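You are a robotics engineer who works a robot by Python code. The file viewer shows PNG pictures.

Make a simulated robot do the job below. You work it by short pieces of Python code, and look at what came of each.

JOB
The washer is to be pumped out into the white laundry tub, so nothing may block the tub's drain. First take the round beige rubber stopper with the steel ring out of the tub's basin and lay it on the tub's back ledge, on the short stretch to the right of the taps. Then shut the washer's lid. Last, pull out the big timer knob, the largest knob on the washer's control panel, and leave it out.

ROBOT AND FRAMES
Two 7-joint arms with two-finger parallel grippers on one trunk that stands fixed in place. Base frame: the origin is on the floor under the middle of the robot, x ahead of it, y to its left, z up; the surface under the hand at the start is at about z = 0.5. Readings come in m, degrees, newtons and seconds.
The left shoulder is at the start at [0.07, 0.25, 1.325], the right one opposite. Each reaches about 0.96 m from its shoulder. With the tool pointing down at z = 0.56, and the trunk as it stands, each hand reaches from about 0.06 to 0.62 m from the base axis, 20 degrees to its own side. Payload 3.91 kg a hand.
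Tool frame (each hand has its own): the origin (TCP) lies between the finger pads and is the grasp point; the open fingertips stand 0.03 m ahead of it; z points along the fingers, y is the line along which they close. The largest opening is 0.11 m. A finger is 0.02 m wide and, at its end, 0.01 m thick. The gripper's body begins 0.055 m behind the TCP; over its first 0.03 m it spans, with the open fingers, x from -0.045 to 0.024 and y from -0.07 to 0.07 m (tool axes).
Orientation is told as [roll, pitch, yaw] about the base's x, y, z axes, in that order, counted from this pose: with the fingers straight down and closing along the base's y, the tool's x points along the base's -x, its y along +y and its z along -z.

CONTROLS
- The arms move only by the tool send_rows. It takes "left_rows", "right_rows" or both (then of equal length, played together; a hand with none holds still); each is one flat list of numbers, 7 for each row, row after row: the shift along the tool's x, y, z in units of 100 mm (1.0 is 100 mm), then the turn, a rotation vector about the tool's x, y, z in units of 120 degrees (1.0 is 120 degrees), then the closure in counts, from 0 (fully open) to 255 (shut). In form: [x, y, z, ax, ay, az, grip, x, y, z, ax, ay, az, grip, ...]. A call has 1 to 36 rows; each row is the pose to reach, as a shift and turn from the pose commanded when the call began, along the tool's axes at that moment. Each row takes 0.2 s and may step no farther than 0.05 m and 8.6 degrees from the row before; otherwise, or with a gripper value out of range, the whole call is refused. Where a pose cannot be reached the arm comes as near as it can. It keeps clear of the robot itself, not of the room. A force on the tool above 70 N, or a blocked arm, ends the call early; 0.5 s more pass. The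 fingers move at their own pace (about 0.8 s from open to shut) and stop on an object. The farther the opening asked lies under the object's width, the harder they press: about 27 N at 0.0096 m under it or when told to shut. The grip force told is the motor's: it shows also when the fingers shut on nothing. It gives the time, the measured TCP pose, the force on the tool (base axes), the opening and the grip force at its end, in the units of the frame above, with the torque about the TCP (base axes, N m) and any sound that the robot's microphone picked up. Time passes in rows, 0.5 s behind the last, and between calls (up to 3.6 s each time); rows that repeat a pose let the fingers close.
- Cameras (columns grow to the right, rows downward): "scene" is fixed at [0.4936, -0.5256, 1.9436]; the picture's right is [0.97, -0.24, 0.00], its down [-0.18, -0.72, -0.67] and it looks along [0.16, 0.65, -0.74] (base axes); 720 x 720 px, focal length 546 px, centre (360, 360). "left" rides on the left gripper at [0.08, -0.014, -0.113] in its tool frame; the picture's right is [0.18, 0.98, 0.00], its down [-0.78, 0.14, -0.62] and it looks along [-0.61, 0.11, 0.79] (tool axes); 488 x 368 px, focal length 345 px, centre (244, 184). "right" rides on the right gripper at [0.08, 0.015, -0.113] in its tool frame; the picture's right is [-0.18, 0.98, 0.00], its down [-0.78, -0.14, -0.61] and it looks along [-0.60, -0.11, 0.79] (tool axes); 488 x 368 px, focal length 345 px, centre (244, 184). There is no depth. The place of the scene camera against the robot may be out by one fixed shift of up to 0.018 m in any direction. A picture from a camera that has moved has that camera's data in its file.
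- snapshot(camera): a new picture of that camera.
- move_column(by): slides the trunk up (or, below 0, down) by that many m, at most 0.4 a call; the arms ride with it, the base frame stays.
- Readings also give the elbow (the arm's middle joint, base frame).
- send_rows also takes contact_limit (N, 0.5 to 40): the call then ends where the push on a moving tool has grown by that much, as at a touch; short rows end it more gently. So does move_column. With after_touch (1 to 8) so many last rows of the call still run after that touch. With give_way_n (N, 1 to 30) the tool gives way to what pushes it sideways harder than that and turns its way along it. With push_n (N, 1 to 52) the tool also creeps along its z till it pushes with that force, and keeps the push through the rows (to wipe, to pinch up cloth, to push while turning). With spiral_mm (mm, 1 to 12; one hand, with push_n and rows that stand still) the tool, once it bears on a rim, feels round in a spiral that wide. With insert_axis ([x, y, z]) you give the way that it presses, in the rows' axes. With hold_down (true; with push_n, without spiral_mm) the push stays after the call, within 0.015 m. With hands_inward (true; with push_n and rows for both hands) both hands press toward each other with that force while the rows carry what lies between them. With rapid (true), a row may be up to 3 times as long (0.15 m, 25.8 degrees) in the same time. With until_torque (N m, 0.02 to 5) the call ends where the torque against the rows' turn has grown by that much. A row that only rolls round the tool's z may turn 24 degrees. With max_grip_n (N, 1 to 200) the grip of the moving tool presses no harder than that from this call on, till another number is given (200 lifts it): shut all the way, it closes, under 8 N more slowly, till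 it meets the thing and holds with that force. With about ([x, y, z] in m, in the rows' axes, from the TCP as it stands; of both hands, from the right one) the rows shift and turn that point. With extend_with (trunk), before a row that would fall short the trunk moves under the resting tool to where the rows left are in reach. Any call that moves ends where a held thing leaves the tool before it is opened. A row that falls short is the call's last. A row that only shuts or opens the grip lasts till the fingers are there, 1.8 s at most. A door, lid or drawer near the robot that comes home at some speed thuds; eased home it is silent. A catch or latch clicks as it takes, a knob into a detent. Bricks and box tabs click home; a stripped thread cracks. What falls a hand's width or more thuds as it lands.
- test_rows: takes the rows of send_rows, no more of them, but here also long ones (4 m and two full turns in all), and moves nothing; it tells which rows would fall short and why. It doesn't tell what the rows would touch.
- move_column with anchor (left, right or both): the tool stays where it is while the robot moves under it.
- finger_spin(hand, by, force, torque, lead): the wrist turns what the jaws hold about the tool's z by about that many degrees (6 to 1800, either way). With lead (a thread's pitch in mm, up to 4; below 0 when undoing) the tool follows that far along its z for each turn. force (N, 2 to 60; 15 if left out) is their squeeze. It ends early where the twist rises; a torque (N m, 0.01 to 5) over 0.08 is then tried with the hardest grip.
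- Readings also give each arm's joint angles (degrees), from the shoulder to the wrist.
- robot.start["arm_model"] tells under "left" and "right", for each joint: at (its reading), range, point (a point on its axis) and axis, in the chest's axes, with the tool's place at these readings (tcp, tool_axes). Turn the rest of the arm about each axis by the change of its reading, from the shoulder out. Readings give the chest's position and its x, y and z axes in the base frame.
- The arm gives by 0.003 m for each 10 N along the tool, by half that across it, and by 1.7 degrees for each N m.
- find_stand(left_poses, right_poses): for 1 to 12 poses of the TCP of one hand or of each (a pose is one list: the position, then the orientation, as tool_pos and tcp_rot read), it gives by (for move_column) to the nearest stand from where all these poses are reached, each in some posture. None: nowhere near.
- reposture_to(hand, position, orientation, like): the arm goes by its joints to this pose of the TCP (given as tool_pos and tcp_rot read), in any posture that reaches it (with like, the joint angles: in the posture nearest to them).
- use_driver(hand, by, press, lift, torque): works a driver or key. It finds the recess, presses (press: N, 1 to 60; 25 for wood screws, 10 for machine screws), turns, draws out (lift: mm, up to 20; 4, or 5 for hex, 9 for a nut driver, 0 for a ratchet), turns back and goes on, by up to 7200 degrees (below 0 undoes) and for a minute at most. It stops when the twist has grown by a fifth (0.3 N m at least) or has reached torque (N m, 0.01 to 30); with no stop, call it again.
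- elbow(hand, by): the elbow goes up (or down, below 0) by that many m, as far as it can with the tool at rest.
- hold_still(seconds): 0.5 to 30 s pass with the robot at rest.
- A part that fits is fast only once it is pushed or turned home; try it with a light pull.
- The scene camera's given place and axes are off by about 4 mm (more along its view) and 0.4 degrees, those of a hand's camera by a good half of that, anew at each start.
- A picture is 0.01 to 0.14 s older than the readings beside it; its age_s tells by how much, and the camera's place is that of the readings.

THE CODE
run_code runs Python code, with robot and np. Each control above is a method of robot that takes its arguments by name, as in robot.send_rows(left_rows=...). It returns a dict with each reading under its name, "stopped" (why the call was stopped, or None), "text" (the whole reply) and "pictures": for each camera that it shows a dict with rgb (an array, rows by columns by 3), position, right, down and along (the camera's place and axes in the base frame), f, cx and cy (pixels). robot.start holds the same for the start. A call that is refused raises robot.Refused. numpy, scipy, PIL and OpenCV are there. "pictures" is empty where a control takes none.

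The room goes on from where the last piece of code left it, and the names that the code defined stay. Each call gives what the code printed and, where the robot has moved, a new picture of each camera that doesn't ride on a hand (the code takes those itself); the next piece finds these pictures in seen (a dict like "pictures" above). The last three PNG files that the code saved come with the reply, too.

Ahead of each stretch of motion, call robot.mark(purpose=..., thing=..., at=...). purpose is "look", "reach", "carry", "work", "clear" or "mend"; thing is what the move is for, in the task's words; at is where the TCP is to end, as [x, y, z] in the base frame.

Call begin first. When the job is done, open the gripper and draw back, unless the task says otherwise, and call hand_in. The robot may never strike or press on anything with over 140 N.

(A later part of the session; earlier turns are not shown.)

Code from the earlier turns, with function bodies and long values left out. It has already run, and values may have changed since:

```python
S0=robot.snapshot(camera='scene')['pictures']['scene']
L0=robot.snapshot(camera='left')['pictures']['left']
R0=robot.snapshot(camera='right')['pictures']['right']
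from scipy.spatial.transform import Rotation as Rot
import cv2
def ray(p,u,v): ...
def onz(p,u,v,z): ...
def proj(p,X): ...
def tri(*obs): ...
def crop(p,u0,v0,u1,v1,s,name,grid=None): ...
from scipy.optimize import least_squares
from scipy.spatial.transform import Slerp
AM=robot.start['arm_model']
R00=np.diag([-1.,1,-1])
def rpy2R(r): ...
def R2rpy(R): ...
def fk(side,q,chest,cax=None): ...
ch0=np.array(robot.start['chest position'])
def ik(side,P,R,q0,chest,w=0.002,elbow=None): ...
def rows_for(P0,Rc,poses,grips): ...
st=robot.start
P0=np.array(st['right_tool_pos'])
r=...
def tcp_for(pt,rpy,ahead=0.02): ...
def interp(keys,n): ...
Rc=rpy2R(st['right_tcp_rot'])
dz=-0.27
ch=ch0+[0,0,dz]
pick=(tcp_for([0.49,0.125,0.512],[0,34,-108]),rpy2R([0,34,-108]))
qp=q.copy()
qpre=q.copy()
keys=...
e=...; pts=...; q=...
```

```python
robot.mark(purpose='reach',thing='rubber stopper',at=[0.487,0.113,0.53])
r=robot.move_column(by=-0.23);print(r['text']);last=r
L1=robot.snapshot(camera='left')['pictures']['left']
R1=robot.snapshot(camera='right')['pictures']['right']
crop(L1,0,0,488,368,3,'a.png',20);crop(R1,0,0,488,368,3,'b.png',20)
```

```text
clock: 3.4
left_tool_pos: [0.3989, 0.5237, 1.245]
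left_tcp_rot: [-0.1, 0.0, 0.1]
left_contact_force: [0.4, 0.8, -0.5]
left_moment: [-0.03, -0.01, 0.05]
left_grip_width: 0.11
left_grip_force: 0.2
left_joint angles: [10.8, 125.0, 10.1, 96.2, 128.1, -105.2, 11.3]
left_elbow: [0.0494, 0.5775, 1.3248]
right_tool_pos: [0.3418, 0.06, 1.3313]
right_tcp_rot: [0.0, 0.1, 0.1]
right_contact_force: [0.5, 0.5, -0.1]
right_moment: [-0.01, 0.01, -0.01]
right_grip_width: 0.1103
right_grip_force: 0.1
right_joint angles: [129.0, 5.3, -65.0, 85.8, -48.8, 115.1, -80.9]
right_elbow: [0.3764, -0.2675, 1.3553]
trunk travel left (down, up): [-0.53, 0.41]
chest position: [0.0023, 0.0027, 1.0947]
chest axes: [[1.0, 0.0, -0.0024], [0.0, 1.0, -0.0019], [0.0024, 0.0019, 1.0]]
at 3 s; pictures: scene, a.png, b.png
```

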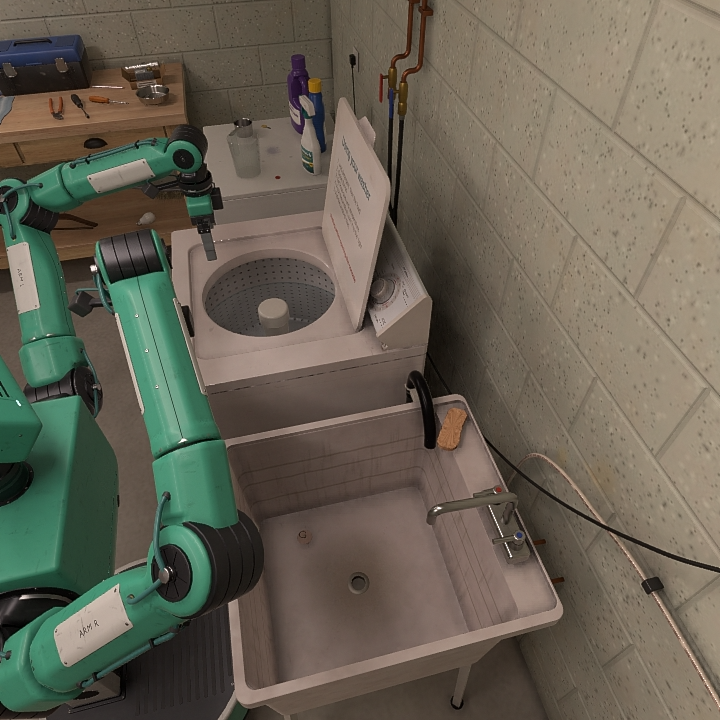

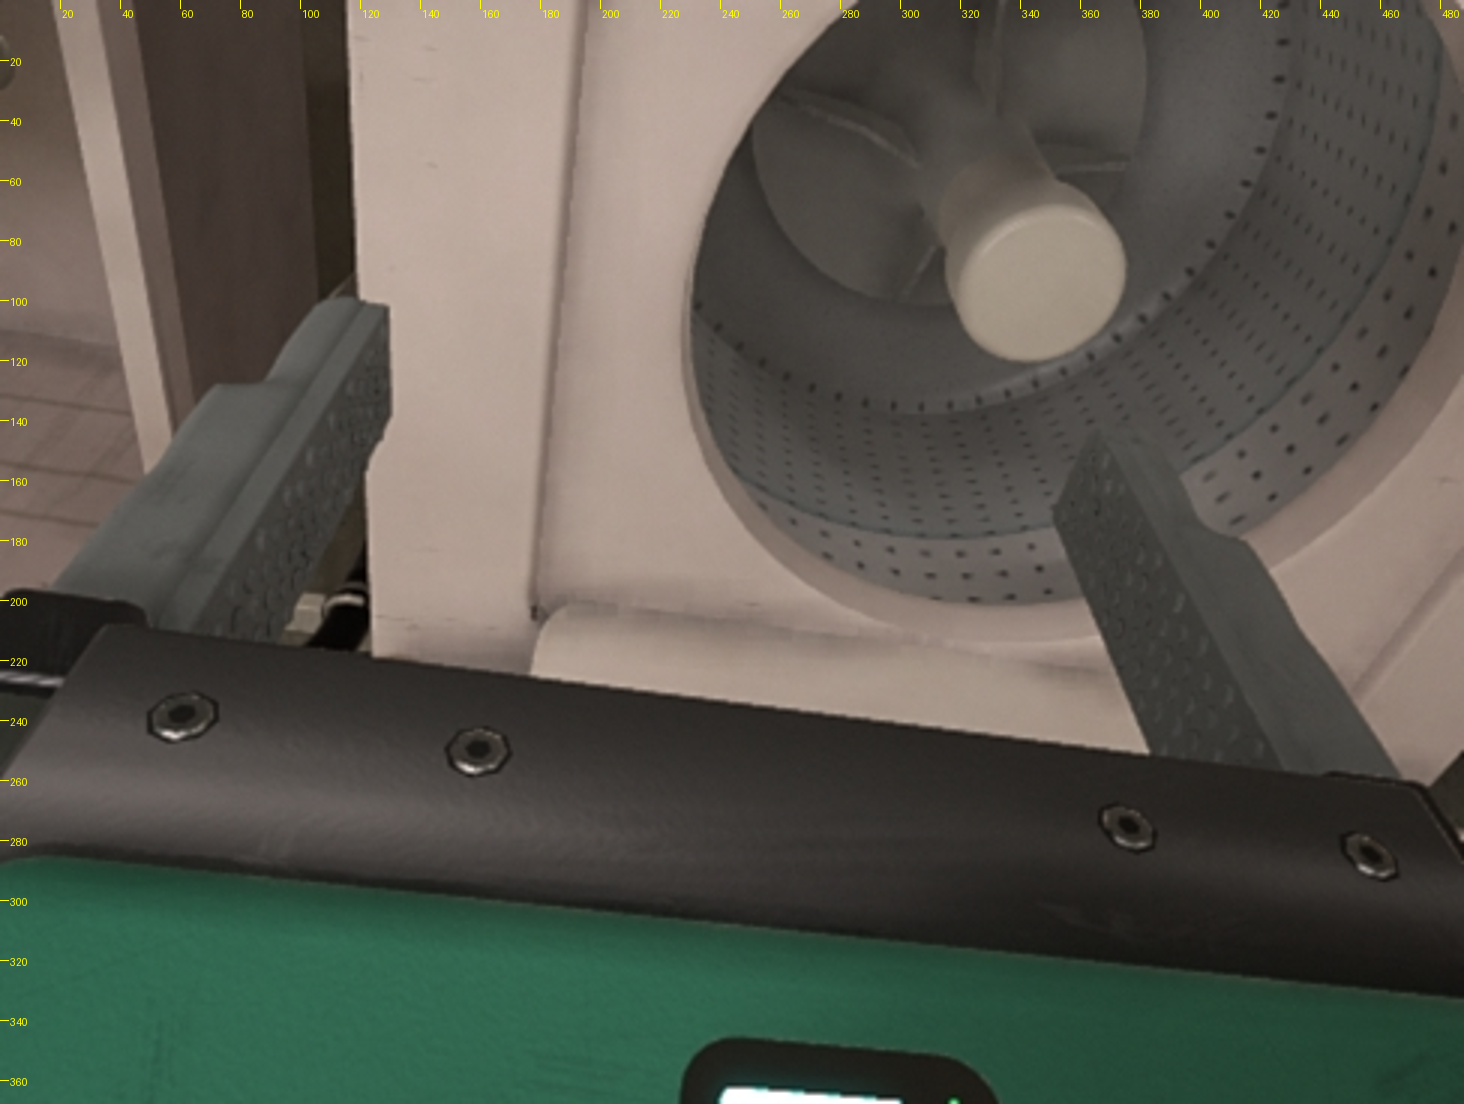

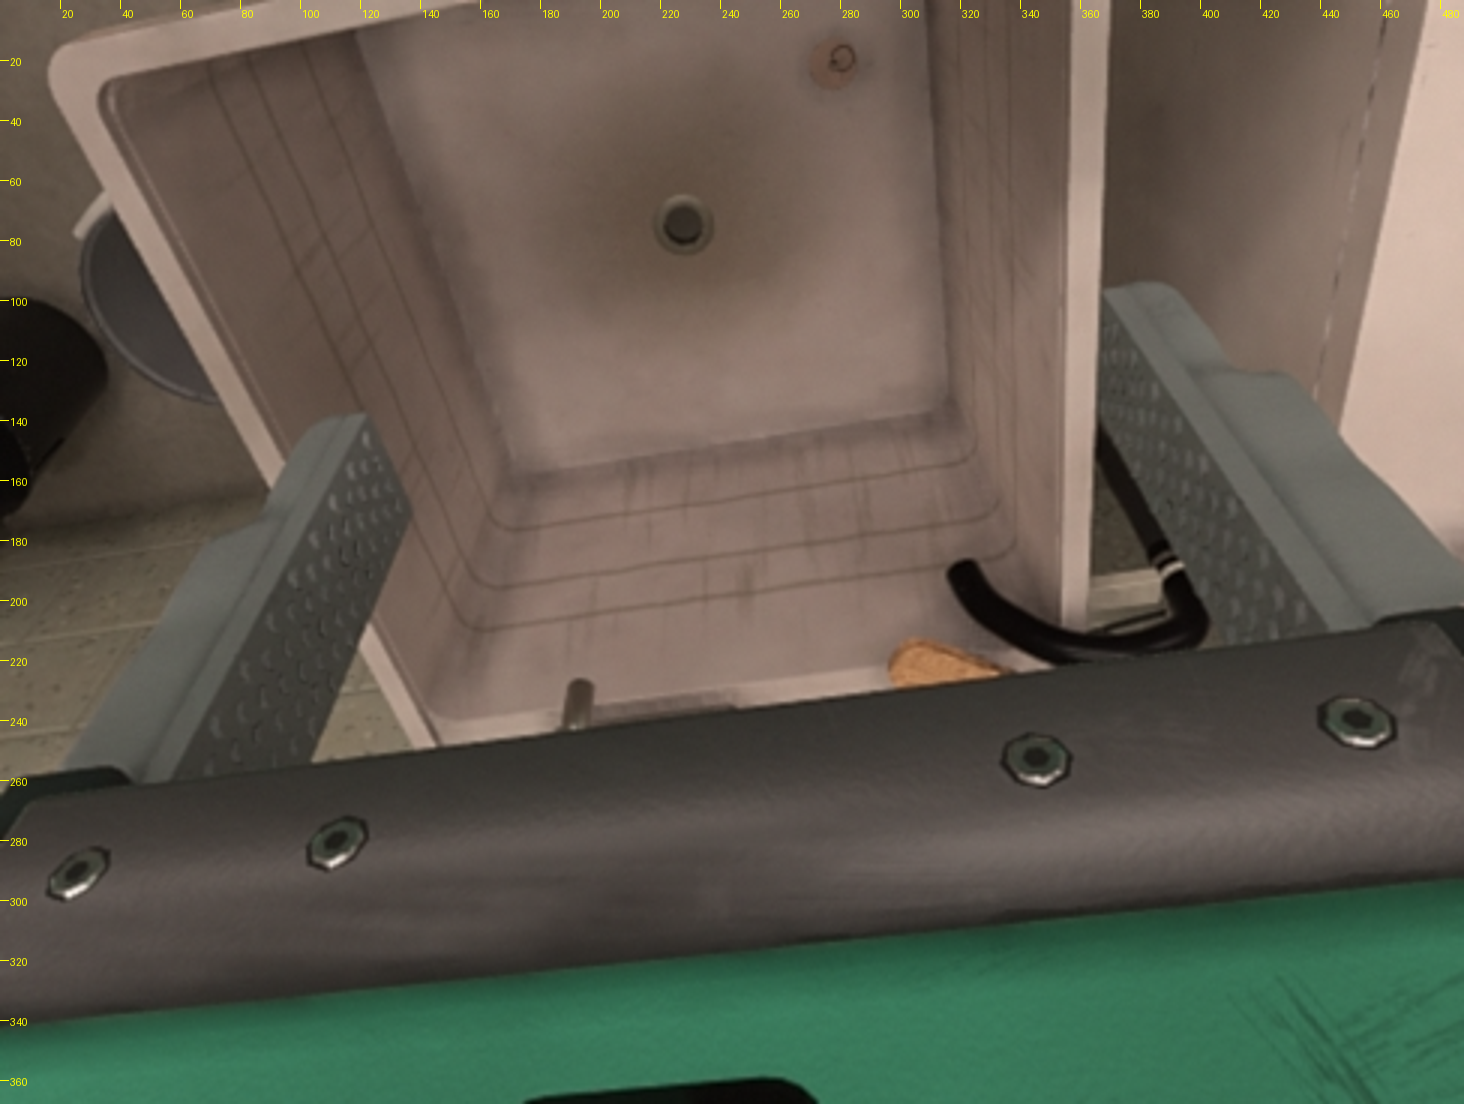

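```python
print('drain',tri((R0,229.7,49.2),(R1,227.7,74.7),(L0,39.5,-2)),onz(R1,227.7,74.7,0.5),onz(R0,229.7,49.2,0.5),onz(S0,358.7,583,0.5))
print('stopper',onz(R1,278,21,0.515),onz(S0,304.5,537,0.515))
for n,(u,v) in dict(front_in=(140,5),fr_in=(33,30),right_in=(100,170),left_in=(356,50),left_in2=(354,200)).items(): print(n,onz(R1,u,v,0.855))
for n,(u,v) in dict(ledge1=(150,239),ledge2=(290,223)).items(): print(n,onz(R1,u,v,0.84),onz(R1,u,v,0.83))
for n,(u,v) in dict(ledge1=(170,184),ledge2=(250,171.5)).items(): print(n,onz(R0,u,v,0.84),onz(R0,u,v,0.83))
ch=np.array(last['chest position'])
PR=[0,37,-98]
pick=(tcp_for([0.487,0.125,0.512],PR),rpy2R(PR))
for el in ([0.46,-0.2,1.02],[0.45,-0.25,0.98]):
  q,e,er,pts=ik('right',*pick,np.array([70,0,-130,80,-137,30,60.]),ch,elbow=np.array(el))
  print(q,e,pts[3]);qp=q.copy()
  keys=[pick,([0.49,0.09,0.72],rpy2R(PR)),([0.48,0.08,0.90],rpy2R([0,25,-95]))]
  for P,R in interp(keys,3):
    q,e,er,pts=ik('right',P,R,q,ch)
    print(P.round(2),q.round(0),round(e,4),pts[3].round(2),pts[5].round(2))
  qpre=q.copy()
  for s in np.linspace(0,1,6):
    p,R,pts=fk('right',np.array(last['right_joint angles'])*(1-s)+s*qpre,ch);print(p,R2rpy(R).round(0),pts[3])
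```

```text
drain (array([ 0.6072, -0.0348,  0.4751]), [0.0016, 0.0013, 0.0027]) [ 0.5972 -0.0313  0.5   ] [ 0.5985 -0.0328  0.5   ] [ 0.6127 -0.0246  0.5   ]
stopper [0.481 0.122 0.515] [0.4971 0.125  0.515 ]
front_in [ 0.34   -0.1013  0.855 ]
fr_in [ 0.3439 -0.2832  0.855 ]
right_in [ 0.6218 -0.2962  0.855 ]
left_in [0.468  0.2271 0.855 ]
left_in2 [0.8008 0.2285 0.855 ]
ledge1 [ 0.8548 -0.2736  0.84  ] [ 0.8647 -0.2794  0.83  ]
ledge2 [0.8617 0.0805 0.84  ] [0.8717 0.0806 0.83  ]
ledge1 [ 0.8616 -0.2628  0.84  ] [ 0.8688 -0.2668  0.83  ]
ledge2 [ 0.8588 -0.0139  0.84  ] [ 0.8659 -0.0149  0.83  ]
[  73.9045   -0.9846 -140.0648   76.7835 -164.        5.1655   70.7782] 6.248585786871335e-06 [ 0.4487 -0.2302  0.9695]
[0.49 0.11 0.59] [  83.    1. -140.   87. -161.    7.   72.] 0.0 [ 0.46 -0.24  1.03] [ 0.47 -0.01  0.74]
[0.49 0.1  0.66] [  92.    2. -140.   95. -159.    8.   74.] 0.0 [ 0.47 -0.25  1.09] [ 0.47 -0.02  0.81]
[0.49 0.09 0.72] [ 101.    3. -141.  102. -155.    7.   77.] 0.0 [ 0.46 -0.26  1.16] [ 0.47 -0.02  0.87]
[0.49 0.09 0.78] [ 114.   -2. -144.  107. -150.    2.   81.] 0.0 [ 0.44 -0.22  1.25] [ 0.47 -0.02  0.94]
[0.48 0.08 0.84] [ 127.   -7. -147.  109. -150.   -7.   91.] 0.0 [ 0.39 -0.19  1.32] [ 0.47 -0.01  1.01]
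[0.48 0.08 0.9 ] [ 138.  -10. -147.  110. -160.  -16.  106.] 0.0 [ 0.35 -0.17  1.37] [0.47 0.   1.07]
[0.3372 0.059  1.3329] [ 0. -0. -0.] [ 0.3744 -0.2688  1.3533]
[0.4276 0.1509 1.2471] [ 22.  -9. -45.] [ 0.3703 -0.2464  1.3587]
[0.5069 0.2048 1.1817] [ 46.   5. -67.] [ 0.3655 -0.2256  1.3631]
[0.5378 0.2293 1.1088] [ 53.  24. -66.] [ 0.3598 -0.2065  1.3669]
[0.5215 0.1991 1.0046] [ 36.  36. -70.] [ 0.3531 -0.1889  1.3705]
[0.48 0.08 0.9 ] [  0.  25. -95.] [ 0.3454 -0.1727  1.3743]
[  72.9451    0.1223 -138.1057   76.7824 -150.6311    5.7788   55.4647] 2.1865641548700614e-06 [ 0.4469 -0.2374  0.9635]
[0.49 0.11 0.59] [  81.    3. -138.   87. -148.    8.   57.] 0.0 [ 0.46 -0.25  1.02] [ 0.47 -0.01  0.74]
[0.49 0.1  0.66] [  90.    4. -138.   95. -145.    9.   59.] 0.0 [ 0.47 -0.26  1.08] [ 0.47 -0.02  0.81]
[0.49 0.09 0.72] [ 100.    5. -139.  102. -141.    8.   61.] 0.0 [ 0.47 -0.27  1.15] [ 0.47 -0.02  0.87]
[0.49 0.09 0.78] [ 114.   -2. -144.  107. -135.    2.   66.] 0.0 [ 0.44 -0.23  1.24] [ 0.47 -0.02  0.94]
[0.48 0.08 0.84] [ 127.   -7. -147.  109. -150.   -7.   91.] 0.0 [ 0.39 -0.19  1.32] [ 0.47 -0.01  1.01]
[0.48 0.08 0.9 ] [ 138.  -10. -147.  110. -160.  -16.  106.] 0.0 [ 0.35 -0.17  1.37] [0.47 0.   1.07]
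[0.3372 0.059  1.3329] [ 0. -0. -0.] [ 0.3744 -0.2688  1.3533]
[0.4276 0.1509 1.2471] [ 22.  -9. -45.] [ 0.3703 -0.2464  1.3587]
[0.5069 0.2048 1.1817] [ 46.   5. -67.] [ 0.3655 -0.2256  1.3631]
[0.5378 0.2293 1.1088] [ 53.  24. -66.] [ 0.3598 -0.2065  1.3669]
[0.5215 0.1991 1.0046] [ 36.  36. -70.] [ 0.3531 -0.1889  1.3705]
[0.48 0.08 0.9 ] [  0.  25. -95.] [ 0.3454 -0.1727  1.3743]
at 3 s; pictures: none, as the robot has not moved
```

```python
PR=[0,37,-102]
pick=(tcp_for([0.487,0.125,0.50],PR),rpy2R(PR))
q,e,er,pts=ik('right',*pick,np.array([70,0,-130,80,-137,30,60.]),ch,elbow=np.array([0.45,-0.25,0.97]))
print(q,pts[3])
pre=[0.51,0.01,0.87]
for P,R in interp([pick,(pre,rpy2R(PR))],6):
    q,e,er,pts=ik('right',P,R,q,ch)
    print(P.round(2),q.round(0),round(e,4),pts[3].round(2),pts[5].round(2))
qpre=q.copy()
path=[fk('right',np.array(last['right_joint angles'])*(1-s)+s*qpre,ch) for s in np.linspace(0,1,11)]
for p,R,pts in path: print(p,R2rpy(R).round(0))
if all(p[1]<0.16 or p[2]>1.0 for p,R,pts in path):
    r=robot.reposture_to(hand='right',position=pre,orientation=PR,like=[float(x) for x in qpre]);print(r['text']);last=r
    R2=robot.snapshot(camera='right')['pictures']['right'];crop(R2,0,0,488,368,3,'a.png',20)
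```

```text
[  71.0146    0.0638 -137.6853   75.9638 -162.2308    8.5615   68.8869] [ 0.4423 -0.2369  0.951 ]
[0.49 0.1  0.57] [  79.    3. -138.   86. -160.   11.   70.] 0.0 [ 0.46 -0.26  1.01] [ 0.46 -0.02  0.73]
[0.49 0.08 0.63] [  88.    6. -139.   95. -158.   11.   71.] 0.0 [ 0.47 -0.28  1.06] [ 0.47 -0.03  0.79]
[0.5  0.06 0.69] [  96.    8. -140.  102. -155.   10.   72.] 0.0 [ 0.47 -0.29  1.12] [ 0.47 -0.05  0.84]
[0.5  0.04 0.75] [ 106.   10. -141.  108. -152.    7.   74.] 0.0 [ 0.45 -0.3   1.19] [ 0.48 -0.07  0.9 ]
[0.51 0.03 0.81] [ 116.   10. -144.  112. -149.    3.   76.] 0.0 [ 0.43 -0.31  1.25] [ 0.48 -0.08  0.96]
[0.51 0.01 0.87] [ 126.   10. -147.  115. -147.   -4.   79.] 0.0 [ 0.4  -0.31  1.31] [ 0.49 -0.1   1.02]
[0.3372 0.059  1.3329] [ 0. -0. -0.]
[0.3876 0.0936 1.2857] [  8.  -6. -23.]
[0.4417 0.1163 1.2412] [ 18.  -7. -42.]
[0.4934 0.1288 1.1997] [ 29.  -5. -58.]
[0.5374 0.1335 1.16  ] [ 38.   2. -68.]
[0.5699 0.1324 1.1195] [ 44.  10. -73.]
[0.5885 0.1258 1.0758] [ 46.  19. -75.]
[0.5918 0.1125 1.0273] [ 43.  28. -77.]
[0.5795 0.0903 0.9745] [ 34.  35. -80.]
[0.5518 0.0566 0.9204] [ 19.  39. -89.]
[0.51 0.01 0.87] [   0.   37. -102.]
clock: 8.3
left_tool_pos: [0.3996, 0.5252, 1.2432]
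left_tcp_rot: [-0.1, 0.0, 0.1]
left_contact_force: [0.1, 0.1, 0.5]
left_moment: [-0.03, -0.01, 0.03]
left_grip_width: 0.11
left_grip_force: 0.1
left_joint angles: [11.0, 124.9, 10.0, 96.3, 128.0, -105.1, 11.3]
left_elbow: [0.0473, 0.5778, 1.3274]
right_tool_pos: [0.5099, 0.0111, 0.8704]
right_tcp_rot: [0.3, 36.8, -101.7]
right_contact_force: [-0.1, -0.2, -0.2]
right_moment: [0.02, -0.04, 0.01]
right_grip_width: 0.1103
right_grip_force: 0.0
right_joint angles: [126.4, 10.7, -146.9, 115.7, -143.6, -3.3, 74.9]
right_elbow: [0.3977, -0.3113, 1.3167]
trunk travel left (down, up): [-0.53, 0.41]
chest position: [0.0028, 0.0025, 1.0952]
chest axes: [[1.0, 0.0, -0.0029], [0.0, 1.0, -0.0016], [0.0029, 0.0016, 1.0]]
at 8 s; pictures: scene, a.png
```

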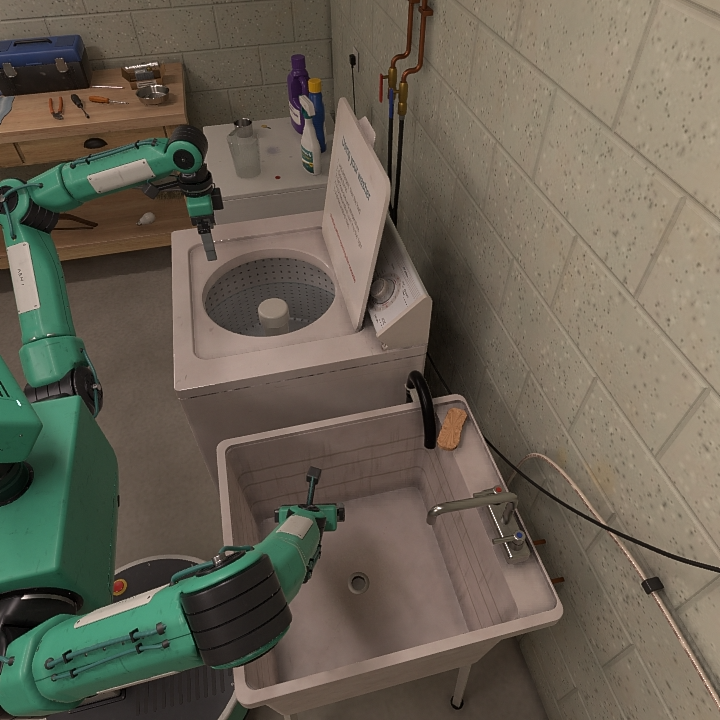

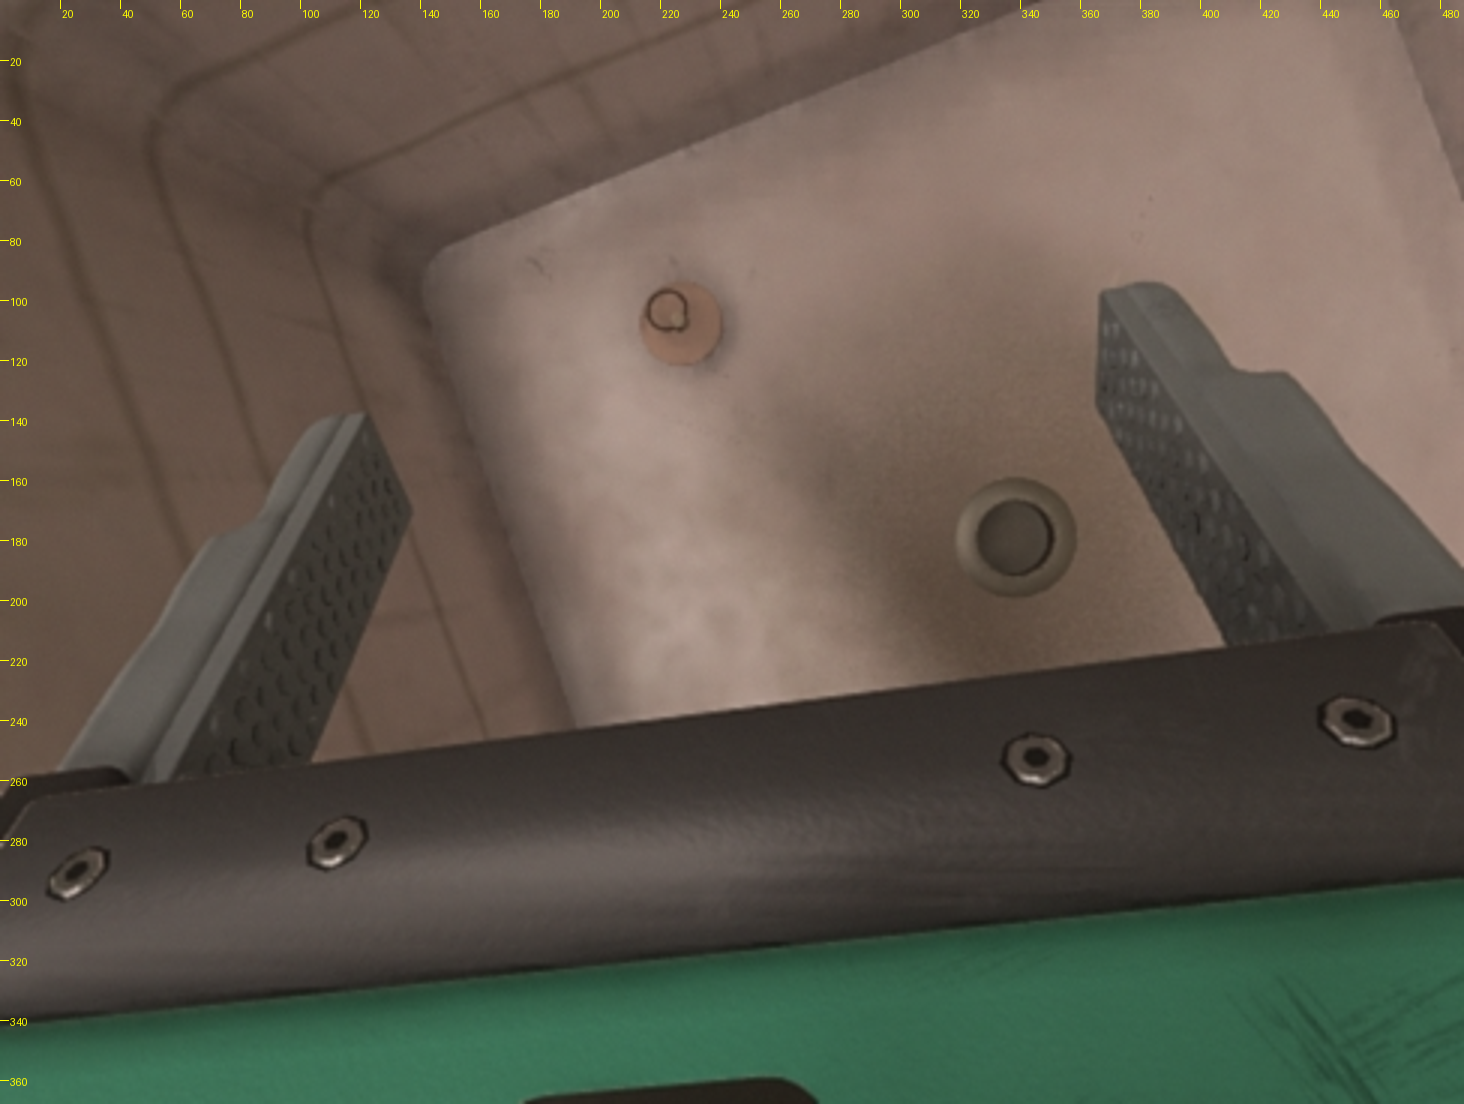

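```python
print('stopper',tri((R1,278,21),(R2,227,107.3)),onz(R2,227,107.3,0.515))
print('drain',tri((R1,227.7,74.7),(R2,338.7,179),(R0,229.7,49.2)))
cmd={'right':(np.array(pre),rpy2R(PR)),'left':(np.array(last['left_tool_pos']),rpy2R(last['left_tcp_rot']))}
grip={'right':0,'left':0}
def w2c(w): return float(np.clip((0.11-w)/0.11*255,0,255))
def meas(side,r=None):
    r=r or last
    return np.array(r[side+'_tool_pos']),rpy2R(r[side+'_tcp_rot'])
from scipy.interpolate import CubicSpline, PchipInterpolator
from scipy.spatial.transform import RotationSpline
def make_path(start,keys,step=0.035,astep=6.5,ease=True):
    ks=[start]+[(np.array(P,float),R) for P,R in keys]
    s=[0]
    for (Pa,Ra),(Pb,Rb) in zip(ks[:-1],ks[1:]):
        s.append(s[-1]+max(np.linalg.norm(Pb-Pa)/step,np.degrees(Rot.from_matrix(Ra.T@Rb).magnitude())/astep,1e-3))
    s=np.array(s)
    cs=CubicSpline(s,np.array([k[0] for k in ks]),bc_type='natural');sl=Slerp(s,Rot.from_matrix([k[1] for k in ks]))
    n=max(1,int(np.ceil(s[-1]+(1 if ease else 0))))
    w=np.ones(n)
    if ease and n>2: w[0]=w[-1]=0.5
    t=np.minimum(np.cumsum(w)/w.sum()*s[-1],s[-1])
    return [(cs(x),sl(x).as_matrix()) for x in t]
def show(r,side):
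    print('stopped:',r['stopped'])
    for k in ('tool_pos','tcp_rot','contact_force','moment','grip_width','grip_force','joint angles','elbow'): print(' ',k,r.get(side+'_'+k))
    print('  chest',r['chest position'],'clock',r['clock'])
    for l in r['text'].splitlines():
        if not l.startswith(('left_','right_','chest','trunk','clock')): print('  >>',l)
def play(side,poses,grips,**kw):
    global last
    r=robot.send_rows(**{side+'_rows':rows_for(*cmd[side],poses,grips)},**kw);last=r
    grip[side]=grips[-1]
    cmd[side]=(np.array(poses[-1][0]),poses[-1][1])
    if r['stopped'] or np.linalg.norm(meas(side)[0]-cmd[side][0])>0.005:
        cmd[side]=meas(side);print('(resynced)')
    show(r,side);return r
def go(side,keys,g=None,step=0.035,astep=6.5,hold=0,ease=True,**kw):
    poses=make_path(cmd[side],keys,step,astep,ease)
    poses+= [poses[-1]]*hold
    g=grip[side] if g is None else g
    return play(side,poses,[g]*len(poses),**kw)
def snap(side): return robot.snapshot(camera=side)['pictures'][side]
sp=onz(R2,227,107.3,0.515)
r=go('right',[(tcp_for([sp[0],sp[1]-0.02,0.585],PR),rpy2R(PR))],g=w2c(0.07))
R3=snap('right');crop(R3,0,0,488,368,3,'a.png',20)
```

```text
stopper (array([0.4844, 0.1226, 0.5008]), [0.0, 0.0]) [0.4854 0.1192 0.515 ]
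drain (array([ 0.6027, -0.0334,  0.485 ]), [0.0005, 0.0003, 0.0008])
stopped: None
  tool_pos [0.4828, 0.0871, 0.602]
  tcp_rot [0.3, 36.8, -101.7]
  contact_force [0.2, 0.1, -0.7]
  moment [0.05, 0.02, -0.01]
  grip_width 0.0699
  grip_force 0.0
  joint angles [74.5, 12.3, -125.0, 92.1, -135.8, 19.4, 34.5]
  elbow [0.4483, -0.3204, 0.978]
  chest [0.0033, 0.001, 1.0952] clock 10.8
  >> right joints allow a turn about the tool's z of: [220.0, -240.0]
at 11 s; pictures: scene, a.png
```

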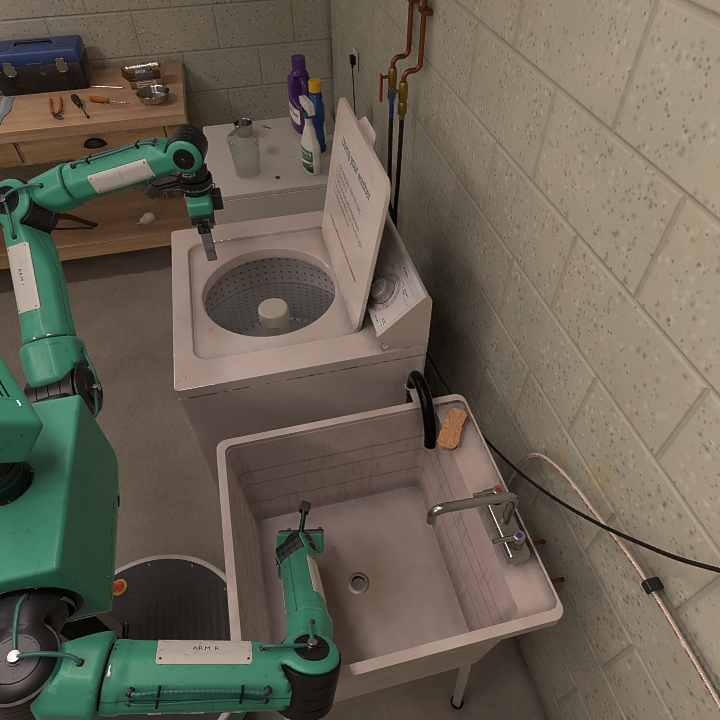

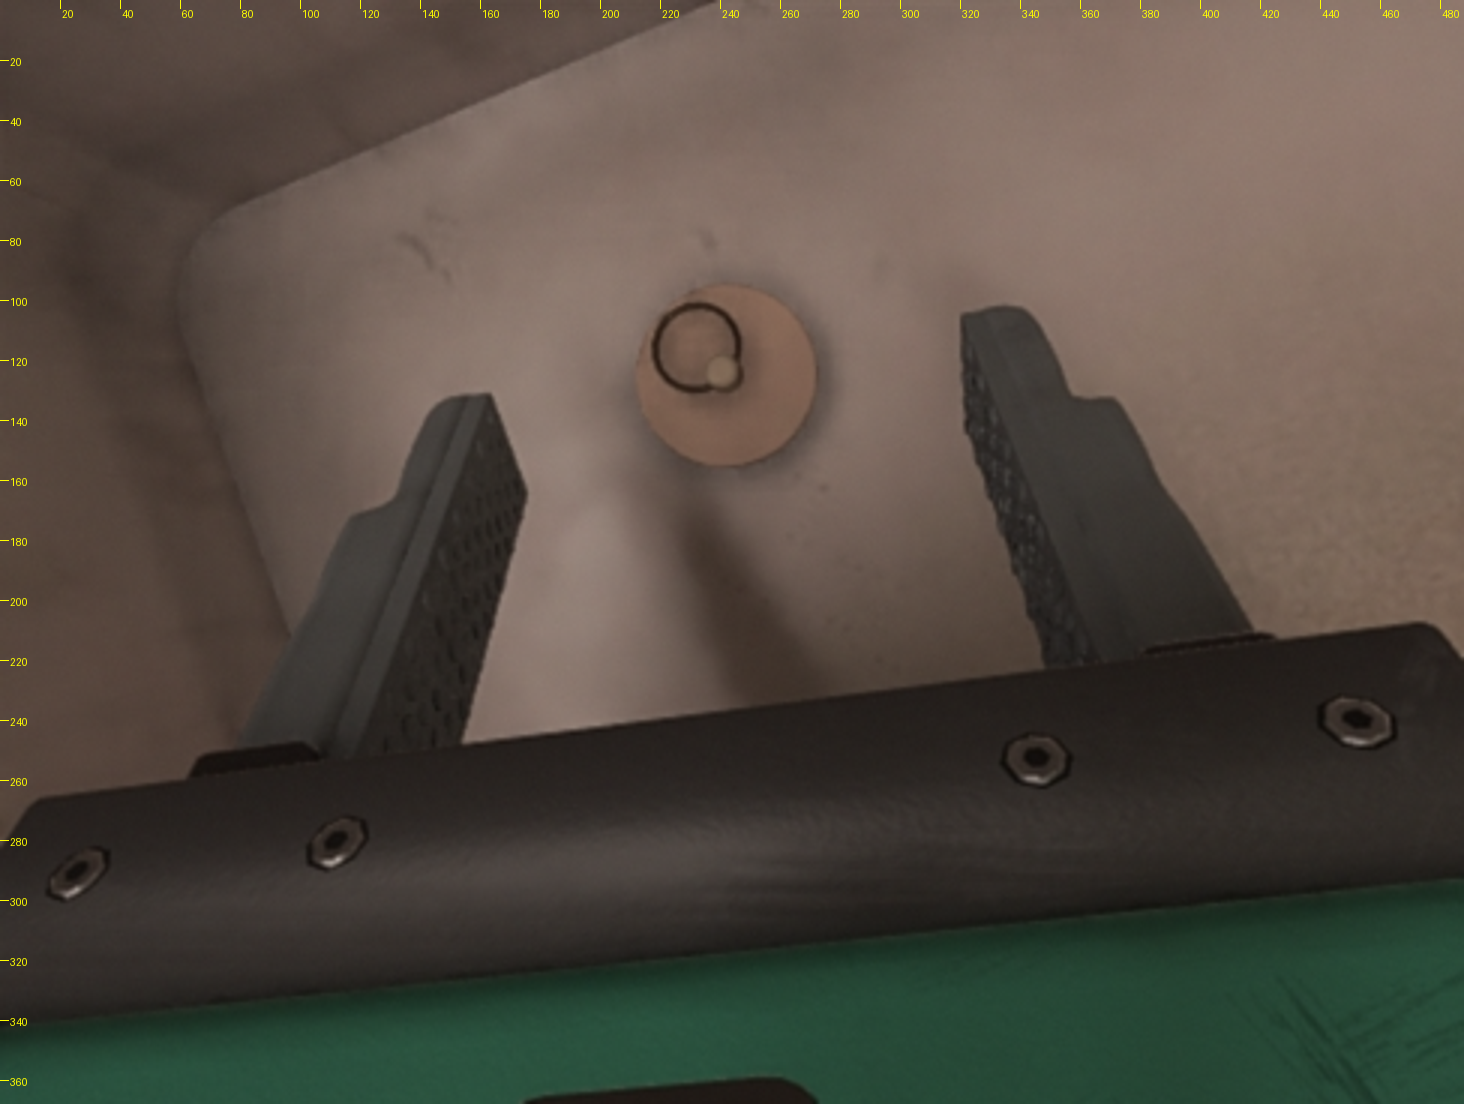

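```python
def circ(p,u,v,r0):
    im=cv2.GaussianBlur(p['rgb'].astype(np.float32),(0,0),0.7)
    red=(im[...,0]-im[...,2])/(im.sum(2)+1)
    from scipy.ndimage import map_coordinates as mc
    pts=[]
    for a in np.linspace(0,2*np.pi,72,endpoint=False):
        rs=np.arange(r0-3,r0+4,0.1)
        val=mc(red,[v+rs*np.sin(a)-.5,u+rs*np.cos(a)-.5],order=3)
        i=np.argmin(np.gradient(val));pts.append((u+rs[i]*np.cos(a),v+rs[i]*np.sin(a)))
    return np.array(pts)
obs=[(R1,circ(R1,278,21,8.3)),(R2,circ(R2,227,107.3,14)),(R3,circ(R3,242.3,125,30.3))]
def f(x):
    out=[]
    for p,pts in obs:
        for u,v in pts:
            X=onz(p,u,v,x[2]);out.append((np.linalg.norm(X[:2]-x[:2])-x[3])*345/np.linalg.norm(X-p['position']))
    return out
s=least_squares(f,[0.484,0.122,0.5,0.021],loss='soft_l1',f_scale=0.3);print(s.x)
print(tri((R1,278,21),(R2,227,107.3),(R3,242.3,125)),tri((R2,227,107.3),(R3,242.3,125)))
print('scratch',tri((R2,180.3,88.3),(R3,141.5,84)),'spot',tri((R2,225,87),(R3,236,80)))
q=np.array(last['right_joint angles']);ch=np.array(last['chest position'])
pick=(tcp_for([0.484,0.122,0.495],PR),rpy2R(PR))
for up in (0,0.05,0.07):
    q1,e,er,pts=ik('right',*cmd['right'],q,ch,elbow=np.array(last['right_elbow'])+[0.01,up*1.2,up]);print(up,q1.round(0),pts[3])
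    for P,R in interp([cmd['right'],pick],3):
        q1,e,er,pts=ik('right',P,R,q1,ch)
    print('   ->',q1.round(0),pts[3])
crop(R3,190,80,300,170,9,'a.png',10)
```

```text
[0.485  0.1215 0.5036 0.0208]
(array([0.4846, 0.1228, 0.5   ]), [0.0001, 0.0004, 0.0004]) (array([0.4848, 0.1226, 0.5014]), [0.0004, 0.0004])
scratch (array([0.4302, 0.172 , 0.5099]), [0.0005, 0.0005]) spot (array([0.4921, 0.1503, 0.5084]), [0.0009, 0.0009])
0 [  75.   12. -126.   92. -136.   19.   35.] [ 0.4477 -0.3169  0.9799]
   -> [  65.    5. -128.   76. -137.   13.   34.] [ 0.427  -0.271   0.9154]
0.05 [  83.    5. -138.   92. -161.   12.   72.] [ 0.4644 -0.2705  1.0297]
   -> [  70.    0. -138.   76. -164.    9.   70.] [ 0.4413 -0.2397  0.9463]
0.07 [  83.    4. -139.   92. -164.   12.   76.] [ 0.4651 -0.2668  1.0329]
   -> [  70.    0. -138.   76. -164.    9.   70.] [ 0.4413 -0.2397  0.9463]
at 11 s; pictures: a.png
```

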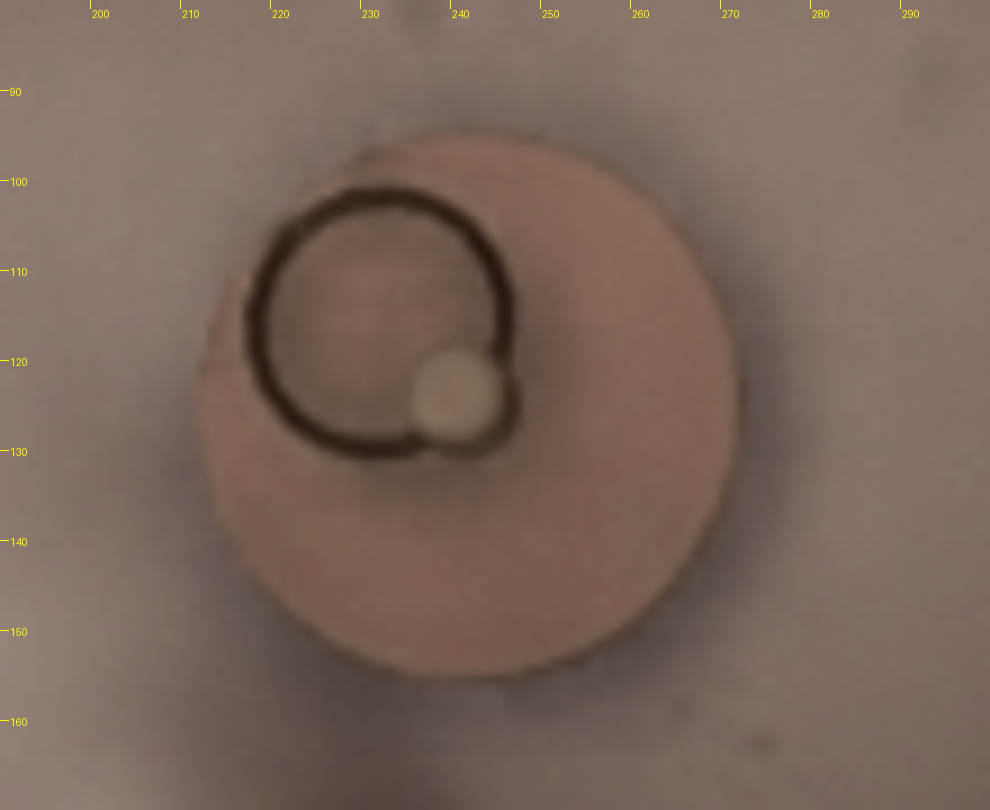

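```python
robot.mark(purpose='reach',thing='rubber stopper',at=[0.482,0.108,0.53])
r=robot.elbow(hand='right',by=0.05);last=r;show(r,'right')
S3=robot.snapshot(camera='scene')['pictures']['scene']
crop(S3,170,170,250,280,9,'a.png',10)
crop(S3,260,490,350,580,9,'b.png',10)
Pl,Rl=meas('left')
for c in ([0.01,-0.065,0.03],[-0.01,-0.065,0.03],[0.01,0.055,0.03],[-0.01,0.055,0.03]): print(c,proj(S3,Pl+Rl@c))
print(proj(S3,R3['position']))
```

```text
stopped: None
  tool_pos [0.4825, 0.087, 0.6019]
  tcp_rot [0.3, 36.8, -101.7]
  contact_force [0.0, -0.6, 0.3]
  moment [-0.02, 0.0, 0.03]
  grip_width 0.0699
  grip_force 0.1
  joint angles [81.9, 6.1, -136.2, 92.2, -156.3, 13.5, 65.4]
  elbow [0.4623, -0.2781, 1.024]
  chest [0.0033, 0.0013, 1.0952] clock 11.9
[0.01, -0.065, 0.03] [203.153 263.021]
[-0.01, -0.065, 0.03] [212.644  261.6346]
[0.01, 0.055, 0.03] [200.3746 231.1014]
[-0.01, 0.055, 0.03] [209.2801 229.884 ]
[300.8655 513.7306]
at 12 s; pictures: scene, a.png, b.png
```

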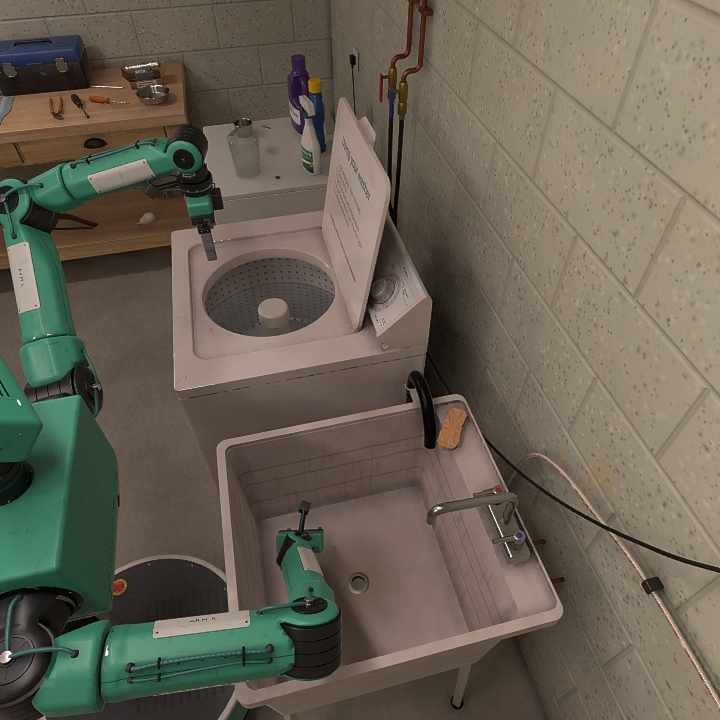

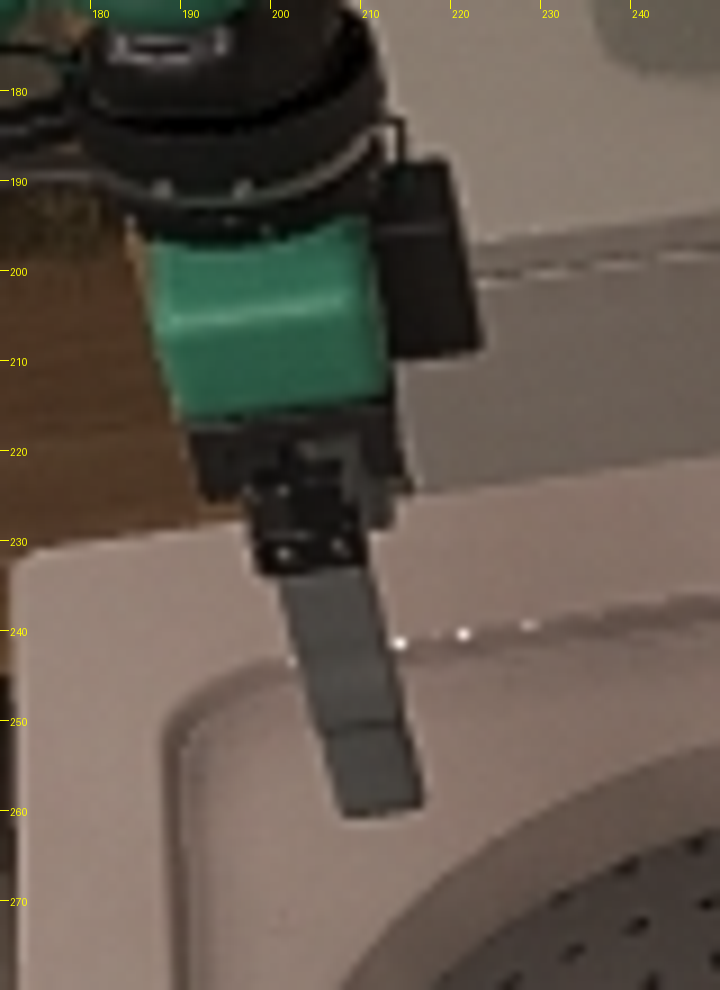

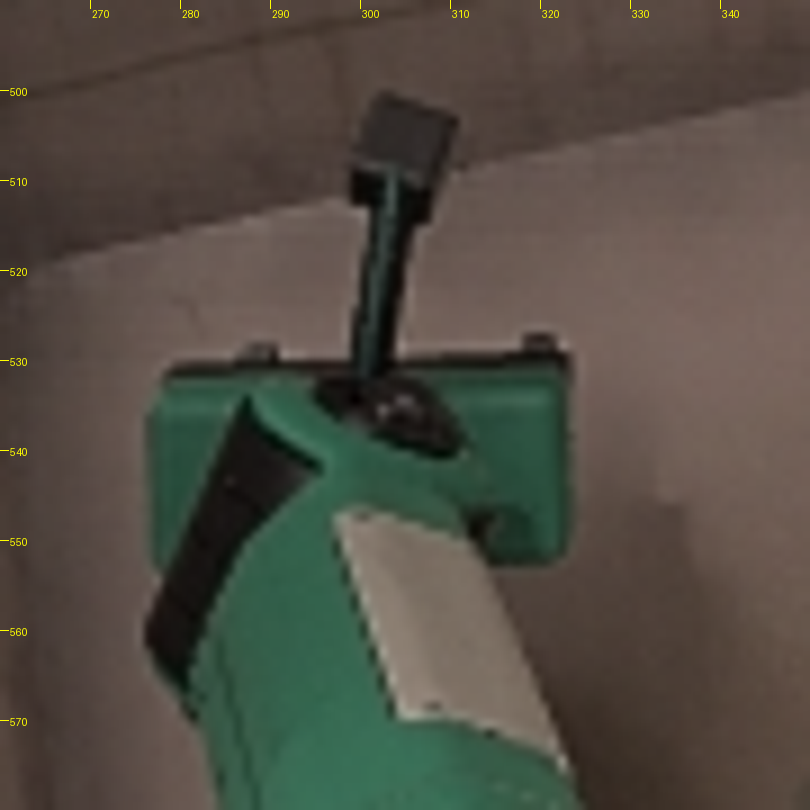

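```python
sp=onz(R3,242.2,125,0.513);print(sp)
Rp=rpy2R(PR)
T=tcp_for([sp[0],sp[1],0.5],PR)
poses=make_path(cmd['right'],[([T[0],T[1]-0.003,0.56],Rp),([T[0],T[1],0.540],Rp)],step=0.012)
poses+=[(np.array([T[0],T[1],z]),Rp) for z in np.arange(0.5385,0.511,-0.0015)]
poses+=[(poses[-1][0]+[0,0,0.002],Rp)]
print(len(poses))
r=play('right',poses,[grip['right']]*len(poses),contact_limit=3,after_touch=1)
R4=snap('right');crop(R4,0,0,488,368,3,'a.png',20)
```

```text
[0.4857 0.1207 0.513 ]
27
(resynced)
stopped: None
  tool_pos [0.4831, 0.1093, 0.532]
  tcp_rot [0.2, 36.8, -101.7]
  contact_force [0.4, -0.3, -0.1]
  moment [-0.02, -0.02, 0.01]
  grip_width 0.0699
  grip_force 0.0
  joint angles [66.6, 7.3, -125.6, 80.3, -136.9, 15.6, 32.1]
  elbow [0.4323, -0.2818, 0.925]
  chest [0.0031, 0.001, 1.0949] clock 17.4
  >> right joints allow a turn about the tool's z of: [220.0, -240.0]
  >> a touch in row 16; it went on from row 27
at 17 s; pictures: scene, a.png
```

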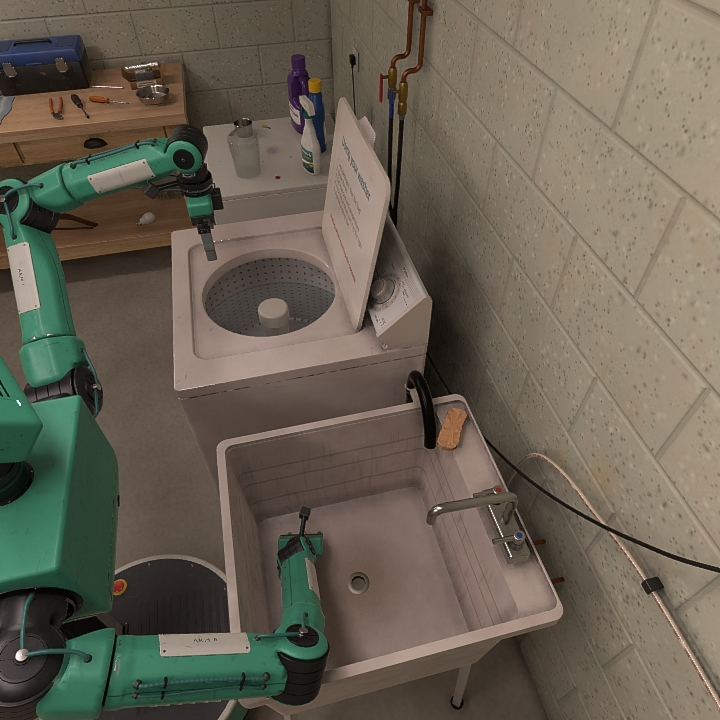

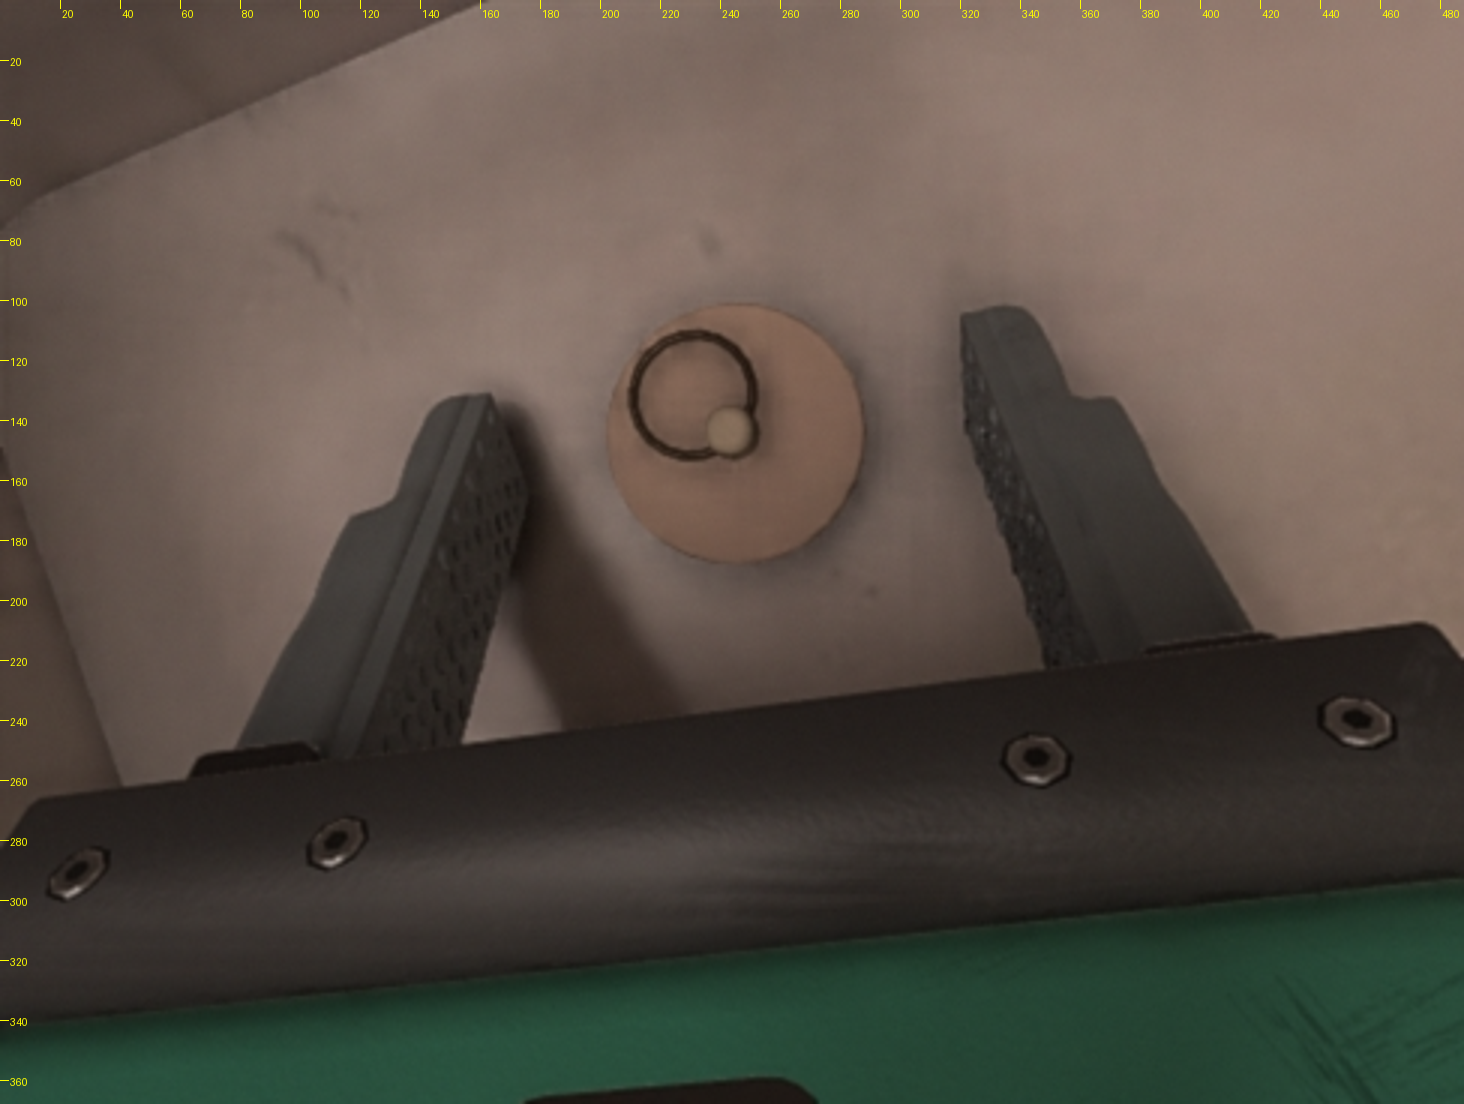

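```python
obs=[(R3,circ(R3,242.3,125,30.3)),(R4,circ(R4,245.3,144.3,43))]
s=least_squares(f,[0.484,0.122,0.5,0.021],loss='soft_l1',f_scale=0.3);print(s.x)
print('scratch',tri((R4,101,83),(R3,140,82.5)),tri((R4,115,98),(R3,149,91.5)),'spot',tri((R4,236.7,81),(R3,236,80)),'spot2',tri((R4,290.7,197),(R3,274.7,162.5)))
P,R=meas('right')
for c in ([0.01,-0.035,0.03],[-0.01,-0.035,0.03],[0.01,0.035,0.03],[-0.01,0.035,0.03]): print(c,P+R@c,proj(R4,P+R@c))
print(R4['position'],R3['position'])
for z in (0.49,0.495,0.5,0.505): print(z,onz(R4,290.7,197,z)-onz(R4,115,98,z),onz(R3,274.7,162.5,z)-onz(R3,149,91.5,z))
crop(R4,100,70,380,250,5,'a.png',10)
crop(seen['scene'],230,600,380,720,7,'b.png',10)
```

```text
[0.4848 0.1225 0.5009 0.0213]
scratch (array([0.4288, 0.1752, 0.5067]), [0.0001, 0.0001]) (array([0.4315, 0.1678, 0.5029]), [0.0005, 0.0005]) spot (array([0.4924, 0.1439, 0.5322]), [0.0002, 0.0002]) spot2 (array([0.497 , 0.0908, 0.4976]), [0.0001, 0.0001])
[0.01, -0.035, 0.03] [0.4542 0.1419 0.5139] [166.3205 126.3833]
[-0.01, -0.035, 0.03] [0.451  0.1262 0.5019] [178.9572 161.6616]
[0.01, 0.035, 0.03] [0.5227 0.1275 0.5141] [318.9858 101.1151]
[-0.01, 0.035, 0.03] [0.5195 0.1119 0.5021] [320.9296 139.8956]
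[0.4956 0.1031 0.6694] [0.4981 0.0814 0.7393]
0.49 [ 0.0704 -0.0821  0.    ] [ 0.0692 -0.0819  0.    ]
0.495 [ 0.0684 -0.0798  0.    ] [ 0.0678 -0.0803  0.    ]
0.5 [ 0.0665 -0.0775  0.    ] [ 0.0664 -0.0787  0.    ]
0.505 [ 0.0645 -0.0752  0.    ] [ 0.065 -0.077  0.   ]
at 17 s; pictures: a.png, b.png
```

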